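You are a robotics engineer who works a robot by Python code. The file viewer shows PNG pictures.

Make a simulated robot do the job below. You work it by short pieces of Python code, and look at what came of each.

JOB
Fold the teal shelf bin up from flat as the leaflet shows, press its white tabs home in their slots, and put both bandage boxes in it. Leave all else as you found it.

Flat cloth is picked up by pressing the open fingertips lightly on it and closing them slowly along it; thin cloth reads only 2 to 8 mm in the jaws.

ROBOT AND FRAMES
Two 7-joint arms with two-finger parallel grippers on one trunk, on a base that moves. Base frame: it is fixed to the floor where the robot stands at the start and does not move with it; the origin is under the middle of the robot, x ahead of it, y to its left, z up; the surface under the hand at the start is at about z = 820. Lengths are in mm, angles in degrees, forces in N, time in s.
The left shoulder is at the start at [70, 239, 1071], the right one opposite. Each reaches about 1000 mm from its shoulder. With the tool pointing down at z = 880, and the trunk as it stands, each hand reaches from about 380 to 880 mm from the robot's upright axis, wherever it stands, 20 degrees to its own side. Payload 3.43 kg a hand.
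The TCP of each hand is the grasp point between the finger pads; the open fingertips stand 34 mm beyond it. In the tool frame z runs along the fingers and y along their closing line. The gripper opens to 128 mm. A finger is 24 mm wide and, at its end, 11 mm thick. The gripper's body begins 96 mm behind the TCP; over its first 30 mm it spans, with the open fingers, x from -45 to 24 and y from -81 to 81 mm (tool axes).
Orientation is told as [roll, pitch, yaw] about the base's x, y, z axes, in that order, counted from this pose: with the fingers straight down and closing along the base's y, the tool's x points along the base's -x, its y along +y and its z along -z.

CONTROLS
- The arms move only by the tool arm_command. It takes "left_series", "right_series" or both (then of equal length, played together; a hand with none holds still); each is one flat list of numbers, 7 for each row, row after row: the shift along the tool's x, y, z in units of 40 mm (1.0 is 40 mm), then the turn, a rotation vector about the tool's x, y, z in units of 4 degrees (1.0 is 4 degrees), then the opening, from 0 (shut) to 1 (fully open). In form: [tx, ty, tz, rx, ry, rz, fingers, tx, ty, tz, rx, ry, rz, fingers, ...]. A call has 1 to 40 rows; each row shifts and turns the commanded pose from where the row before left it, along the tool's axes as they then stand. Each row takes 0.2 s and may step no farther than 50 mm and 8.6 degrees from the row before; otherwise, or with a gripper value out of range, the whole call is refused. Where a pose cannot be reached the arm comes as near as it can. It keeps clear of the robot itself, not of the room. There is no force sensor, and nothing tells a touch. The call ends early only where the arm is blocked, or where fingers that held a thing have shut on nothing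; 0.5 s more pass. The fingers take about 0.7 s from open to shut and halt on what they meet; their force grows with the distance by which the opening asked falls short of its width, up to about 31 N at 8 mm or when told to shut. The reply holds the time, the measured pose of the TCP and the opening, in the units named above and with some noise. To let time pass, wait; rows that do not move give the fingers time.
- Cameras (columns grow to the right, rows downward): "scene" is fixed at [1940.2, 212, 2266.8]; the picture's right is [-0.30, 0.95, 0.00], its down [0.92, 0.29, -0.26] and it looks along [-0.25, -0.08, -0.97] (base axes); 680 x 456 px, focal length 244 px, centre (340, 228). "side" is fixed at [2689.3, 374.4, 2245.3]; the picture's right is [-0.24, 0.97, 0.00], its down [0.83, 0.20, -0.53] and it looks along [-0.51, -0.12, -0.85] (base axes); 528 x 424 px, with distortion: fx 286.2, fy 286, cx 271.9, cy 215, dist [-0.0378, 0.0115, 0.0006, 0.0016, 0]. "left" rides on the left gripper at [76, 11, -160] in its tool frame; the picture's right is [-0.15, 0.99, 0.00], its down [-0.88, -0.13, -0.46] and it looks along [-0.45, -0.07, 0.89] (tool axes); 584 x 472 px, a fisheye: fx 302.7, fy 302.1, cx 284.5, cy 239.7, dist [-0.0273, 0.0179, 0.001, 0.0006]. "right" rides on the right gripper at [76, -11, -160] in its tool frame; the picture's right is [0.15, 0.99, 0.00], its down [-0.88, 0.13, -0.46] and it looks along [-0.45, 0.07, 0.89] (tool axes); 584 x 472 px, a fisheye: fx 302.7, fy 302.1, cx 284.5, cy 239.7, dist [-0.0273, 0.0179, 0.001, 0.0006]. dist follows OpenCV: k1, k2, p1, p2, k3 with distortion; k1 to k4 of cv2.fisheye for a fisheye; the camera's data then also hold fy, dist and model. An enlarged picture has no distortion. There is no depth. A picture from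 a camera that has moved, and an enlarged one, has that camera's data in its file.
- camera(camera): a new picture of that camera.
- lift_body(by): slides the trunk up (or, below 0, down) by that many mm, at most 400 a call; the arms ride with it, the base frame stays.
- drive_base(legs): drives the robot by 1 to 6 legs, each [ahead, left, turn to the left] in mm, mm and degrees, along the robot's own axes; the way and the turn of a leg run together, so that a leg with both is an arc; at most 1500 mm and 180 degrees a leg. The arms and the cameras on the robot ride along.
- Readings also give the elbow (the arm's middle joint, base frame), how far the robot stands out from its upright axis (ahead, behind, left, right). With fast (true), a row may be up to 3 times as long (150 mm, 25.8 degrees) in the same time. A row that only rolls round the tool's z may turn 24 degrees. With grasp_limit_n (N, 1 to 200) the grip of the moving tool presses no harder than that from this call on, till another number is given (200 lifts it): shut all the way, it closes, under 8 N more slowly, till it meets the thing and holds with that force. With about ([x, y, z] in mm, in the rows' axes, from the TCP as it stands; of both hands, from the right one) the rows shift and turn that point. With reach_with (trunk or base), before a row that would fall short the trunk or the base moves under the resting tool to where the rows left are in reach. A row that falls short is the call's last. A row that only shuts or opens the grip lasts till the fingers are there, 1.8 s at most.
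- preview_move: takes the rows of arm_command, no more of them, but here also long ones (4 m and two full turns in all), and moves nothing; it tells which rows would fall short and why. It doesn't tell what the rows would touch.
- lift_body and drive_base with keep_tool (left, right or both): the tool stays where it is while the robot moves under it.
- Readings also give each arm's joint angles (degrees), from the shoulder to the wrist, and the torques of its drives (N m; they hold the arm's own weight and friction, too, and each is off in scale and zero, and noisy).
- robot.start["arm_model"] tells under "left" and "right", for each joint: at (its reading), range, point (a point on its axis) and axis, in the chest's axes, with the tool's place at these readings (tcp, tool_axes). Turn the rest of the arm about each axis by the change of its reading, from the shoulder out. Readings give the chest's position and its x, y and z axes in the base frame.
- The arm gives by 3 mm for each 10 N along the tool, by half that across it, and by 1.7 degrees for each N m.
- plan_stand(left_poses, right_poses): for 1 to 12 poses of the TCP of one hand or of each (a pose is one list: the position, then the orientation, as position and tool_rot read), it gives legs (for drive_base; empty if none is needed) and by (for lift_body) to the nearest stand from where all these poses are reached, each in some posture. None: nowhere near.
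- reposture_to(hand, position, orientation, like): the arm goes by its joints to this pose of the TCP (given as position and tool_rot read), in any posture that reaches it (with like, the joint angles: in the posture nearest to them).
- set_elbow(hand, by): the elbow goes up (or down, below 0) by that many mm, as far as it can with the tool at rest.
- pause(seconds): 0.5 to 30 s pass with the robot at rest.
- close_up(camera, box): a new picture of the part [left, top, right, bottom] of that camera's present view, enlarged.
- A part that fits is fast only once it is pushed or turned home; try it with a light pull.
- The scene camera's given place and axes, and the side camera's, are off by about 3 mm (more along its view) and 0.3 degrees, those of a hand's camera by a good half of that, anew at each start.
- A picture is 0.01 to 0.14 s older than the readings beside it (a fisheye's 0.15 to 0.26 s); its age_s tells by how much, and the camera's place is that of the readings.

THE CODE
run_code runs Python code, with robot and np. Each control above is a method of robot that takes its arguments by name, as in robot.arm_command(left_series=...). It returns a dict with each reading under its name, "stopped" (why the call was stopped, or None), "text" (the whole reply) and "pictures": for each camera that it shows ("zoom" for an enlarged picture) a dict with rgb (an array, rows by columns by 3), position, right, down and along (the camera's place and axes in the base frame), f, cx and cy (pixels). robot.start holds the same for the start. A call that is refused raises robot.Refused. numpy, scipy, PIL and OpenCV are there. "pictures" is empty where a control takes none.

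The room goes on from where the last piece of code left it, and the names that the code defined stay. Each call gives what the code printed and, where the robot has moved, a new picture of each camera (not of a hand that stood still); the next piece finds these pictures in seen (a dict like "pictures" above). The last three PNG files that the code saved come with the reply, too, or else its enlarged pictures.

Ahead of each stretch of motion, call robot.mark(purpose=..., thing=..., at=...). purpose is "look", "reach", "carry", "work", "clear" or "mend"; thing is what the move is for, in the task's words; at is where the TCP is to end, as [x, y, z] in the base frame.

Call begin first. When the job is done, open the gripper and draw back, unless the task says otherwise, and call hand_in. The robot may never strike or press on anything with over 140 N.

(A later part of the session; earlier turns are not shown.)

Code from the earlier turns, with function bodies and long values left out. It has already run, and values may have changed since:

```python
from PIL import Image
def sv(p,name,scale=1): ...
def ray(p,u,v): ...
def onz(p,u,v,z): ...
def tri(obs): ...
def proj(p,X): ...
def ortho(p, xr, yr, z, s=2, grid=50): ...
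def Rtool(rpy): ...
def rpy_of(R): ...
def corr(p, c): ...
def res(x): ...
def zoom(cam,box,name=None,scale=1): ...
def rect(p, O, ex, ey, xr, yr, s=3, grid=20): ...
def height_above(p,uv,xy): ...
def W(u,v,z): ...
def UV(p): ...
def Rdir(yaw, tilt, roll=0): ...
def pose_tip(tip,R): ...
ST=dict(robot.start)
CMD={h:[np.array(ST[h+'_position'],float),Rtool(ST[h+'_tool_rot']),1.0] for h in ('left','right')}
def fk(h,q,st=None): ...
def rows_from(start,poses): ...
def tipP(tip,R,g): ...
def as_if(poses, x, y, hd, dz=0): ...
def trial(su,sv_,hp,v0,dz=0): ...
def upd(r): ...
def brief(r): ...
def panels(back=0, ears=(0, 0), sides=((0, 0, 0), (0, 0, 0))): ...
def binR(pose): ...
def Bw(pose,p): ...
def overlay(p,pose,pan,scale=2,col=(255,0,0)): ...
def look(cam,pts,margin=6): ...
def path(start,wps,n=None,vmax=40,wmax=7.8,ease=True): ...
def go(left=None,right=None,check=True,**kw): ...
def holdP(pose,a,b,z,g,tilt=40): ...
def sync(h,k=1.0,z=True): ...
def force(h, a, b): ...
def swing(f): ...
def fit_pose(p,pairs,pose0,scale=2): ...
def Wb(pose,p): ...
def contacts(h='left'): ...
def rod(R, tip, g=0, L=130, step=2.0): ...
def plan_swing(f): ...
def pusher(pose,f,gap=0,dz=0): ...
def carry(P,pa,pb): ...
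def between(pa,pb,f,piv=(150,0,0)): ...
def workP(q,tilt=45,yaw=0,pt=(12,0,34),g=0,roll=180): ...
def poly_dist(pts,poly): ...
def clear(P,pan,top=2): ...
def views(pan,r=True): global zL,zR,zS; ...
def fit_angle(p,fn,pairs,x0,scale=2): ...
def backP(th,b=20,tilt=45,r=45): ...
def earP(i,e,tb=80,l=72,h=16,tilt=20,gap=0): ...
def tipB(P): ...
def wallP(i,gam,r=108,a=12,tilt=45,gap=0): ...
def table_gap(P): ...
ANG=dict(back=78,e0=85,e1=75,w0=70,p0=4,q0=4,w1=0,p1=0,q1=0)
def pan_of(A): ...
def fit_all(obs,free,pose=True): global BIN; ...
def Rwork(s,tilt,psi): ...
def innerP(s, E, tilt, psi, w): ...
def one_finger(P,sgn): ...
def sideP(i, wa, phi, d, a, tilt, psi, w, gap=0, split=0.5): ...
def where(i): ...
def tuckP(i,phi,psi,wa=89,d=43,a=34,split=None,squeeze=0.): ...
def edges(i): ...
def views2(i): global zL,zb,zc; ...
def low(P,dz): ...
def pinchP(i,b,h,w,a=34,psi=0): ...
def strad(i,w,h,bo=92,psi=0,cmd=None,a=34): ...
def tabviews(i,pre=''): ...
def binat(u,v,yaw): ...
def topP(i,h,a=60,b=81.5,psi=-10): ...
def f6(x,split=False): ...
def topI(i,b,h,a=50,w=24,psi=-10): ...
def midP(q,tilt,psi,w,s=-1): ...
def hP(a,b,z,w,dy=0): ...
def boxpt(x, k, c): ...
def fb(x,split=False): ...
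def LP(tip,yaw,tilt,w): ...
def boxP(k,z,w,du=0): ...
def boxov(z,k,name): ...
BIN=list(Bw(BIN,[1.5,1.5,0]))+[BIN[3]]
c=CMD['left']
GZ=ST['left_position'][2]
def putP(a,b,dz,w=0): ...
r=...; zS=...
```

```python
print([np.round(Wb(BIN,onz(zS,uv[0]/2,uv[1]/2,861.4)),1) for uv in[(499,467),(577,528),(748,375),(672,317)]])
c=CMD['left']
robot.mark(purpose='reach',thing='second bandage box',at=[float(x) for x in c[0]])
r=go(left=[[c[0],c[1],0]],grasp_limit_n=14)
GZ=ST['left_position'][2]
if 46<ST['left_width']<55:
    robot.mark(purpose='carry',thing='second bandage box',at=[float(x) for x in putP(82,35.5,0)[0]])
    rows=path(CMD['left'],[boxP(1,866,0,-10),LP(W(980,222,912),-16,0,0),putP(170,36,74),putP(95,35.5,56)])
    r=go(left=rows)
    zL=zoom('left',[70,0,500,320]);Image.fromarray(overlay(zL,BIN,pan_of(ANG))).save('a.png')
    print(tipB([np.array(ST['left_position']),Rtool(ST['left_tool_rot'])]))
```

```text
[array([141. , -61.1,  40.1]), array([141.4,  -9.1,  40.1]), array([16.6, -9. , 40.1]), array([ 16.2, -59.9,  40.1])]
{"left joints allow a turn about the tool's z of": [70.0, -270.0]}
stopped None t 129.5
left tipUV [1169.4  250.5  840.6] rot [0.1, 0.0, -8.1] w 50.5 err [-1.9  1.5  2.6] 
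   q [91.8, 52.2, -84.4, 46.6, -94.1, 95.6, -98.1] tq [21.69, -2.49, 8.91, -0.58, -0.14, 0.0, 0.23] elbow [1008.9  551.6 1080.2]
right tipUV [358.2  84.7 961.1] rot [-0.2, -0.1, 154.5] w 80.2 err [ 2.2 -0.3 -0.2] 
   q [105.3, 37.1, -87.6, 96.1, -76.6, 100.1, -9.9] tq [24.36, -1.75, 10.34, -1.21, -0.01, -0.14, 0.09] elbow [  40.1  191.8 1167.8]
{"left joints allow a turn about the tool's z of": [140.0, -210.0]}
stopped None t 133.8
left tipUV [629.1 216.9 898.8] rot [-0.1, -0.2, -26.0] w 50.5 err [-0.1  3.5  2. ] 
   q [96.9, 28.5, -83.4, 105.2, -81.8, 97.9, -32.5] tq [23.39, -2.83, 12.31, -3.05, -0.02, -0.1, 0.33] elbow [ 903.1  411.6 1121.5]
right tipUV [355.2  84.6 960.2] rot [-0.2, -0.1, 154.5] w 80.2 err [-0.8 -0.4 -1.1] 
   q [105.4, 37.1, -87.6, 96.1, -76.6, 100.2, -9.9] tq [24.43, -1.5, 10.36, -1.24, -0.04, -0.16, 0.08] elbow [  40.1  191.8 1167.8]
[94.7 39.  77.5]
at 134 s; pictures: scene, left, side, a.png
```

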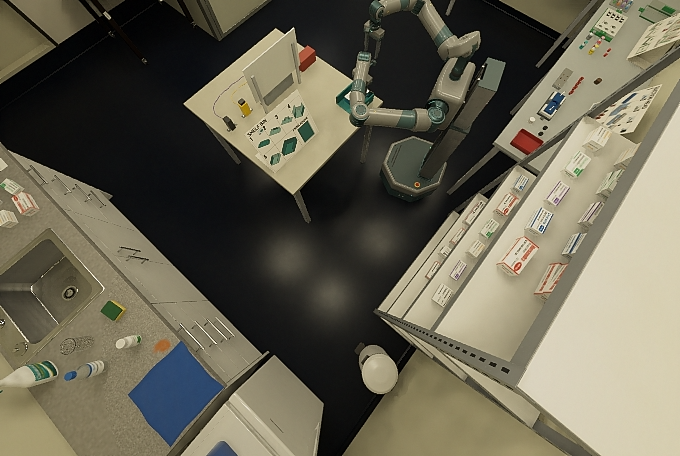

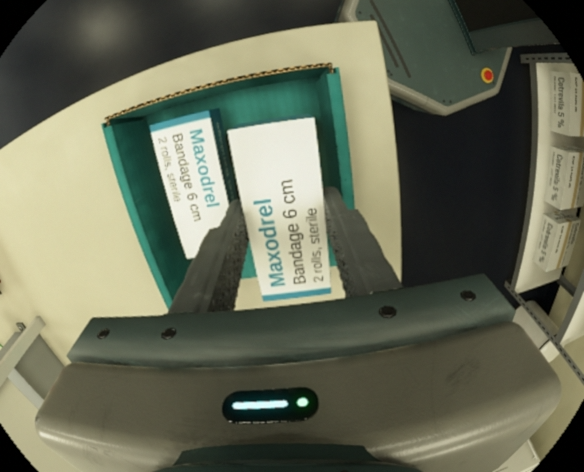

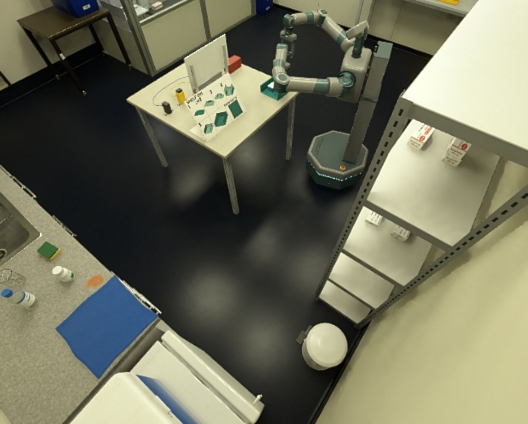

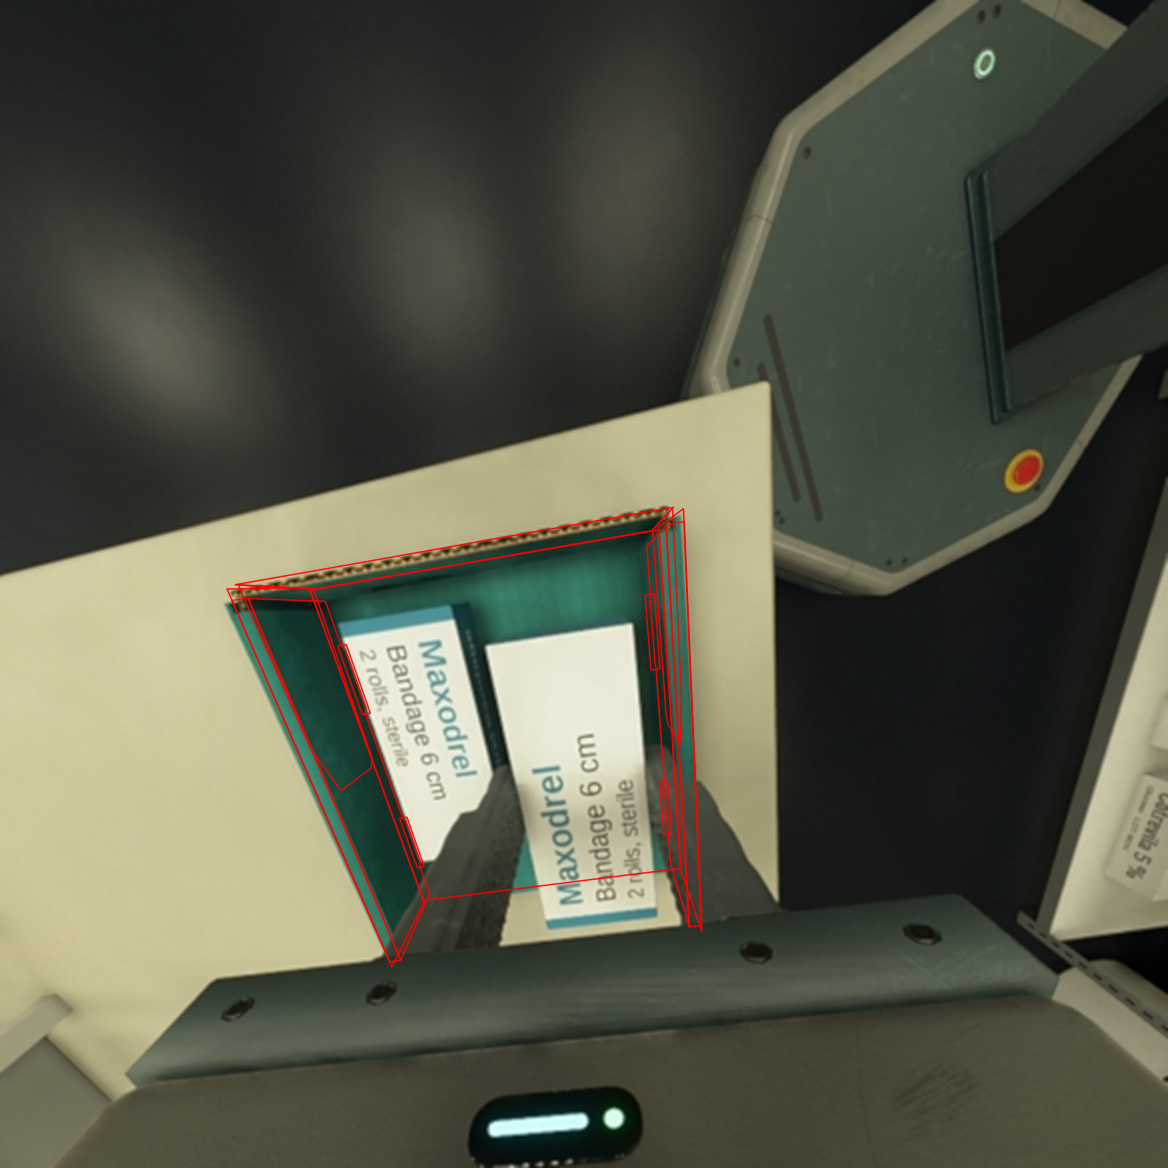

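```python
robot.mark(purpose='carry',thing='second bandage box',at=[float(x) for x in putP(81,34,1)[0]])
r=go(left=[putP(88,33.5,42),putP(83,33.5,22),putP(81,34,7),putP(81,34,1)])
print('box bottom above floor',ST['left_position'][2]-GZ-2.8,tipB([np.array(ST['left_position']),Rtool(ST['left_tool_rot'])]))
if not r['stopped'] and ST['left_position'][2]-GZ-2.8<3.5:
    end=LP(W(860,330,985),-20,0,90)
    robot.mark(purpose='clear',thing='second bandage box',at=[float(x) for x in end[0]])
    r=go(left=[putP(81,34,1,58)])
    rows=path(CMD['left'],[putP(84,34,30,58),putP(110,36,80,58),putP(200,62,125,80),end])
    r=go(left=rows)
    zS=look('scene',Bw(BIN,[[-20,-110,80],[200,-110,0],[200,110,0],[-20,110,60]]));sv(zS,'a.png',2)
    zD=look('side',Bw(BIN,[[-20,-110,80],[200,-110,0],[200,110,0],[-20,110,60]]));sv(zD,'b.png',2)
    now=robot.camera(camera='scene')['pictures']['scene']['rgb'];st0=robot.start['pictures']['scene']['rgb']
    Image.fromarray(np.hstack([st0[15:230,170:400],now[15:230,170:400]])).resize((1840,860),Image.LANCZOS).save('c.png')
```

```text
{"left joints allow a turn about the tool's z of": [140.0, -200.0]}
stopped None t 135.0
left tipUV [613.4 213.1 843.9] rot [0.0, -0.2, -26.0] w 50.5 err [-1.8  0.5  2.1] 
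   q [92.4, 27.2, -85.8, 106.2, -86.8, 94.5, -30.9] tq [23.18, -3.16, 12.49, -2.52, -0.12, -0.19, 0.32] elbow [ 892.8  403.2 1089.7]
right tipUV [355.2  84.6 960.2] rot [-0.2, -0.1, 154.5] w 80.2 err [-0.8 -0.4 -1.1] 
   q [105.4, 37.1, -87.6, 96.1, -76.6, 100.2, -9.9] tq [24.68, -1.26, 10.27, -1.33, -0.06, -0.14, 0.05] elbow [  40.1  191.8 1167.8]
box bottom above floor 0.4999999999999547 [79.2 34.4 22.6]
{"left joints allow a turn about the tool's z of": [140.0, -200.0]}
stopped None t 135.8
left tipUV [613.4 213.3 843.9] rot [0.0, -0.2, -26.0] w 58.3 err [-1.8  0.7  2.1] 
   q [92.4, 27.2, -85.8, 106.2, -86.8, 94.6, -30.9] tq [23.53, -2.36, 12.6, -1.66, -0.04, -0.14, 0.3] elbow [ 892.8  403.2 1089.7]
right tipUV [355.1  84.6 960.2] rot [-0.2, -0.1, 154.5] w 80.2 err [-0.9 -0.4 -1.1] 
   q [105.4, 37.1, -87.6, 96.1, -76.6, 100.2, -9.9] tq [24.48, -1.84, 10.24, -1.21, -0.05, -0.09, 0.08] elbow [  40.1  191.8 1167.8]
{"left joints allow a turn about the tool's z of": [120.0, -230.0]}
stopped None t 138.7
left tipUV [859.8 331.4 987.2] rot [0.1, -0.1, -20.4] w 90.2 err [-0.2  1.4  2.2] 
   q [109.2, 59.0, -85.0, 109.7, -73.3, 106.5, -51.0] tq [17.11, -7.47, 11.66, -3.95, 0.11, -0.02, 0.4] elbow [1022.2  613.5 1155.4]
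right tipUV [356.2  84.7 961.2] rot [-0.2, -0.1, 154.5] w 80.2 err [ 0.3 -0.3 -0.1] 
   q [105.3, 37.0, -87.6, 96.0, -76.6, 100.1, -10.0] tq [24.92, -1.25, 10.23, -1.3, -0.03, -0.14, 0.06] elbow [  40.9  189.4 1167. ]
at 139 s; pictures: scene, left, side, a.png, b.png, c.png
```

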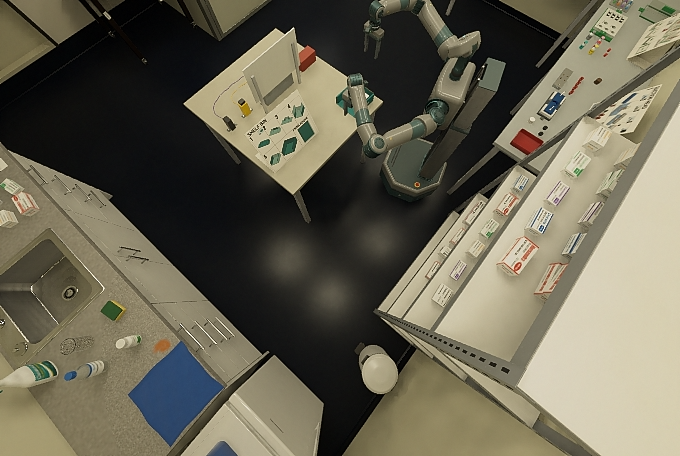

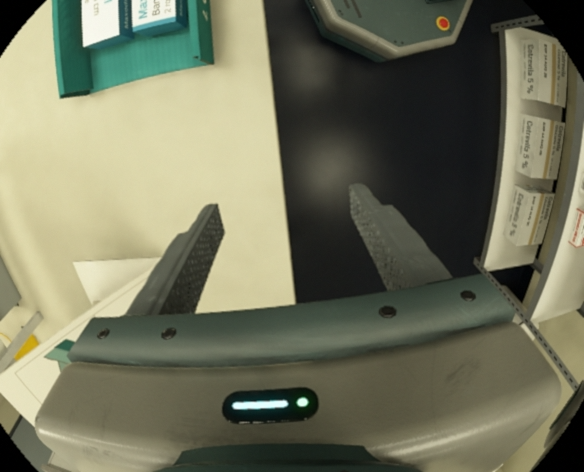

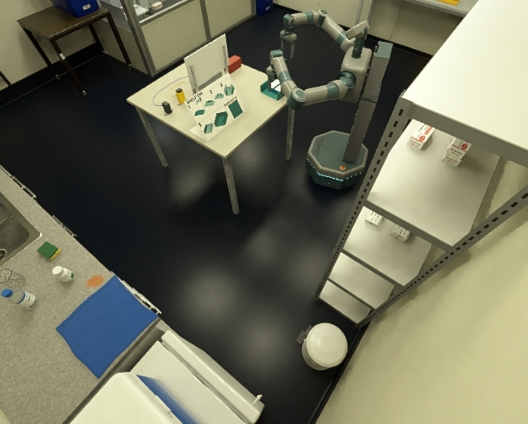

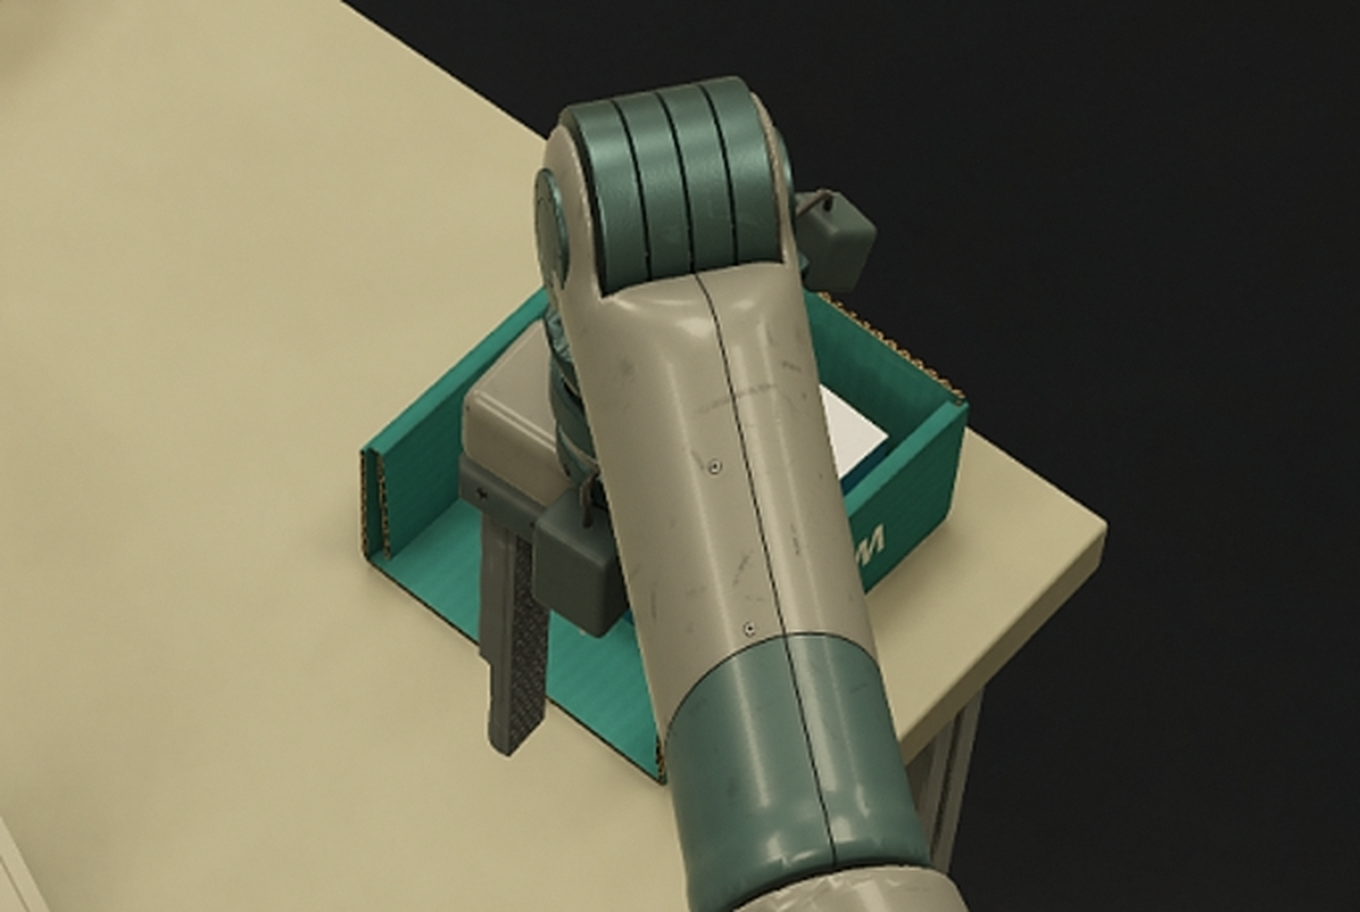

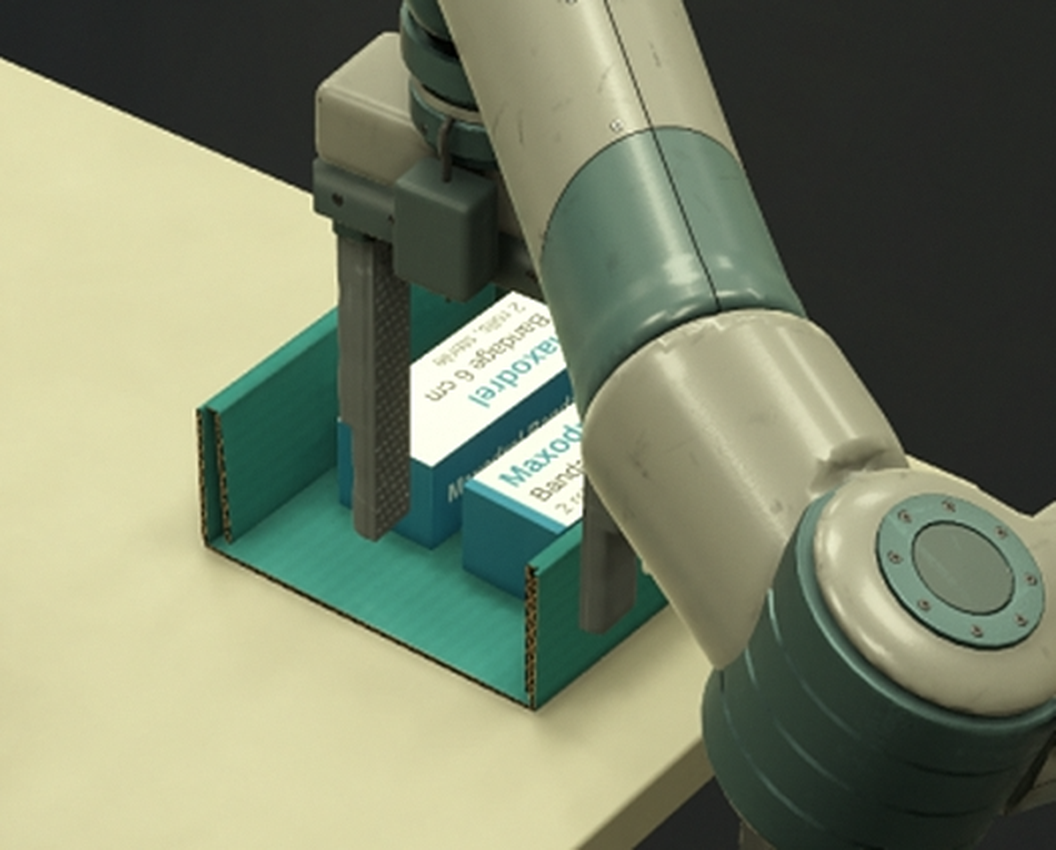

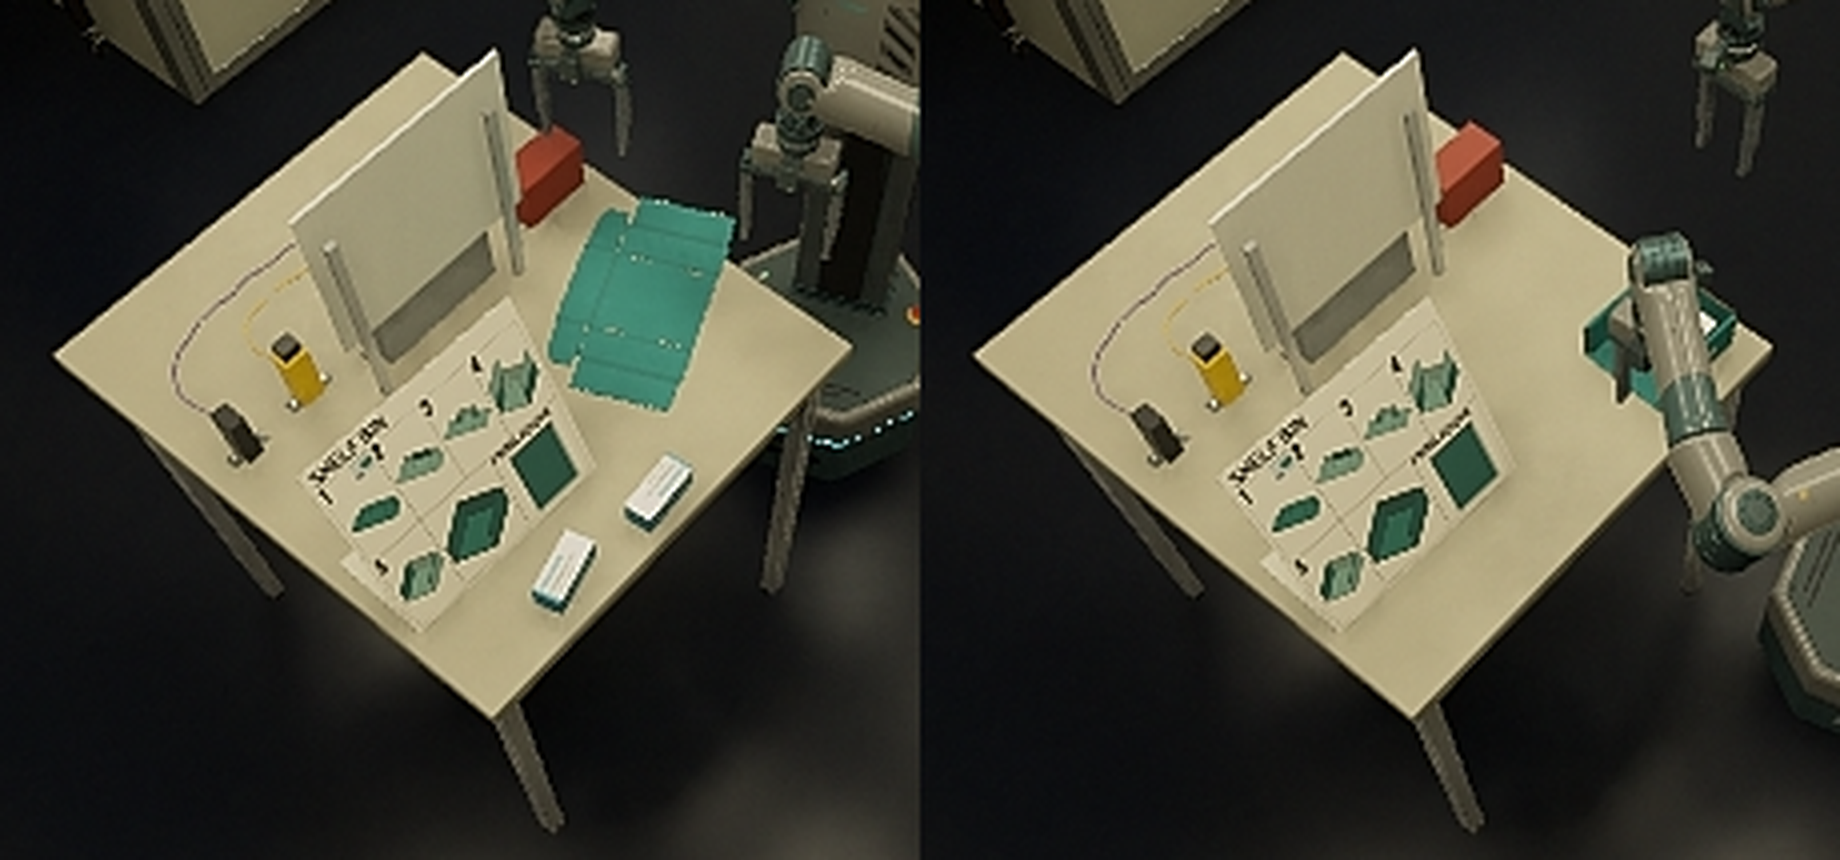

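```python
sv(zoom('left',[45,0,225,110]),'a.png',2)
sv(zoom('right',[95,0,310,60]),'b.png',1.5)
print([np.round(UV(Bw(BIN,c))) for c in pan_of(ANG)['base']])
```

```text
[array([529.,  94., 821.]), array([723.,  85., 821.]), array([732., 261., 821.]), array([538., 271., 821.])]
at 139 s; pictures: a.png, b.png
```

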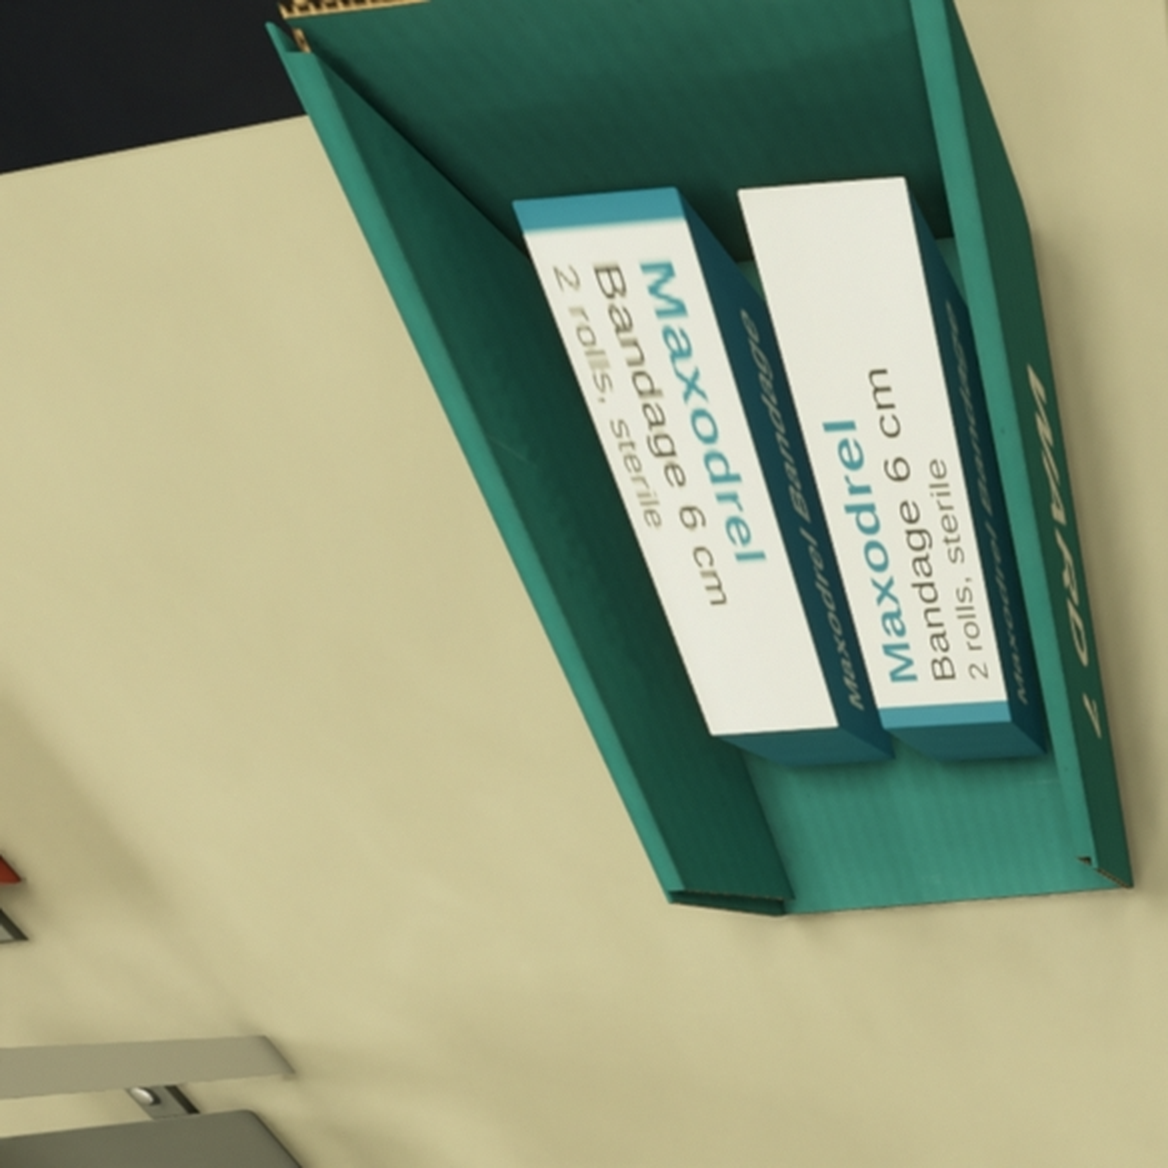

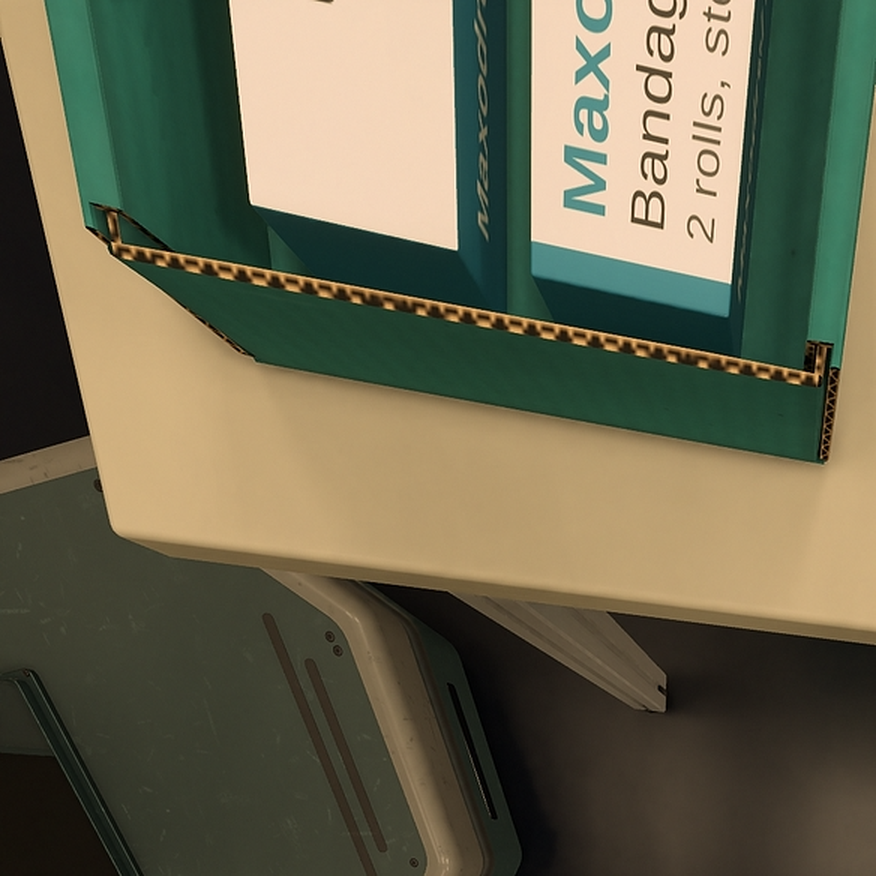

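Request:
hand_in()

```text
Handed in.
```

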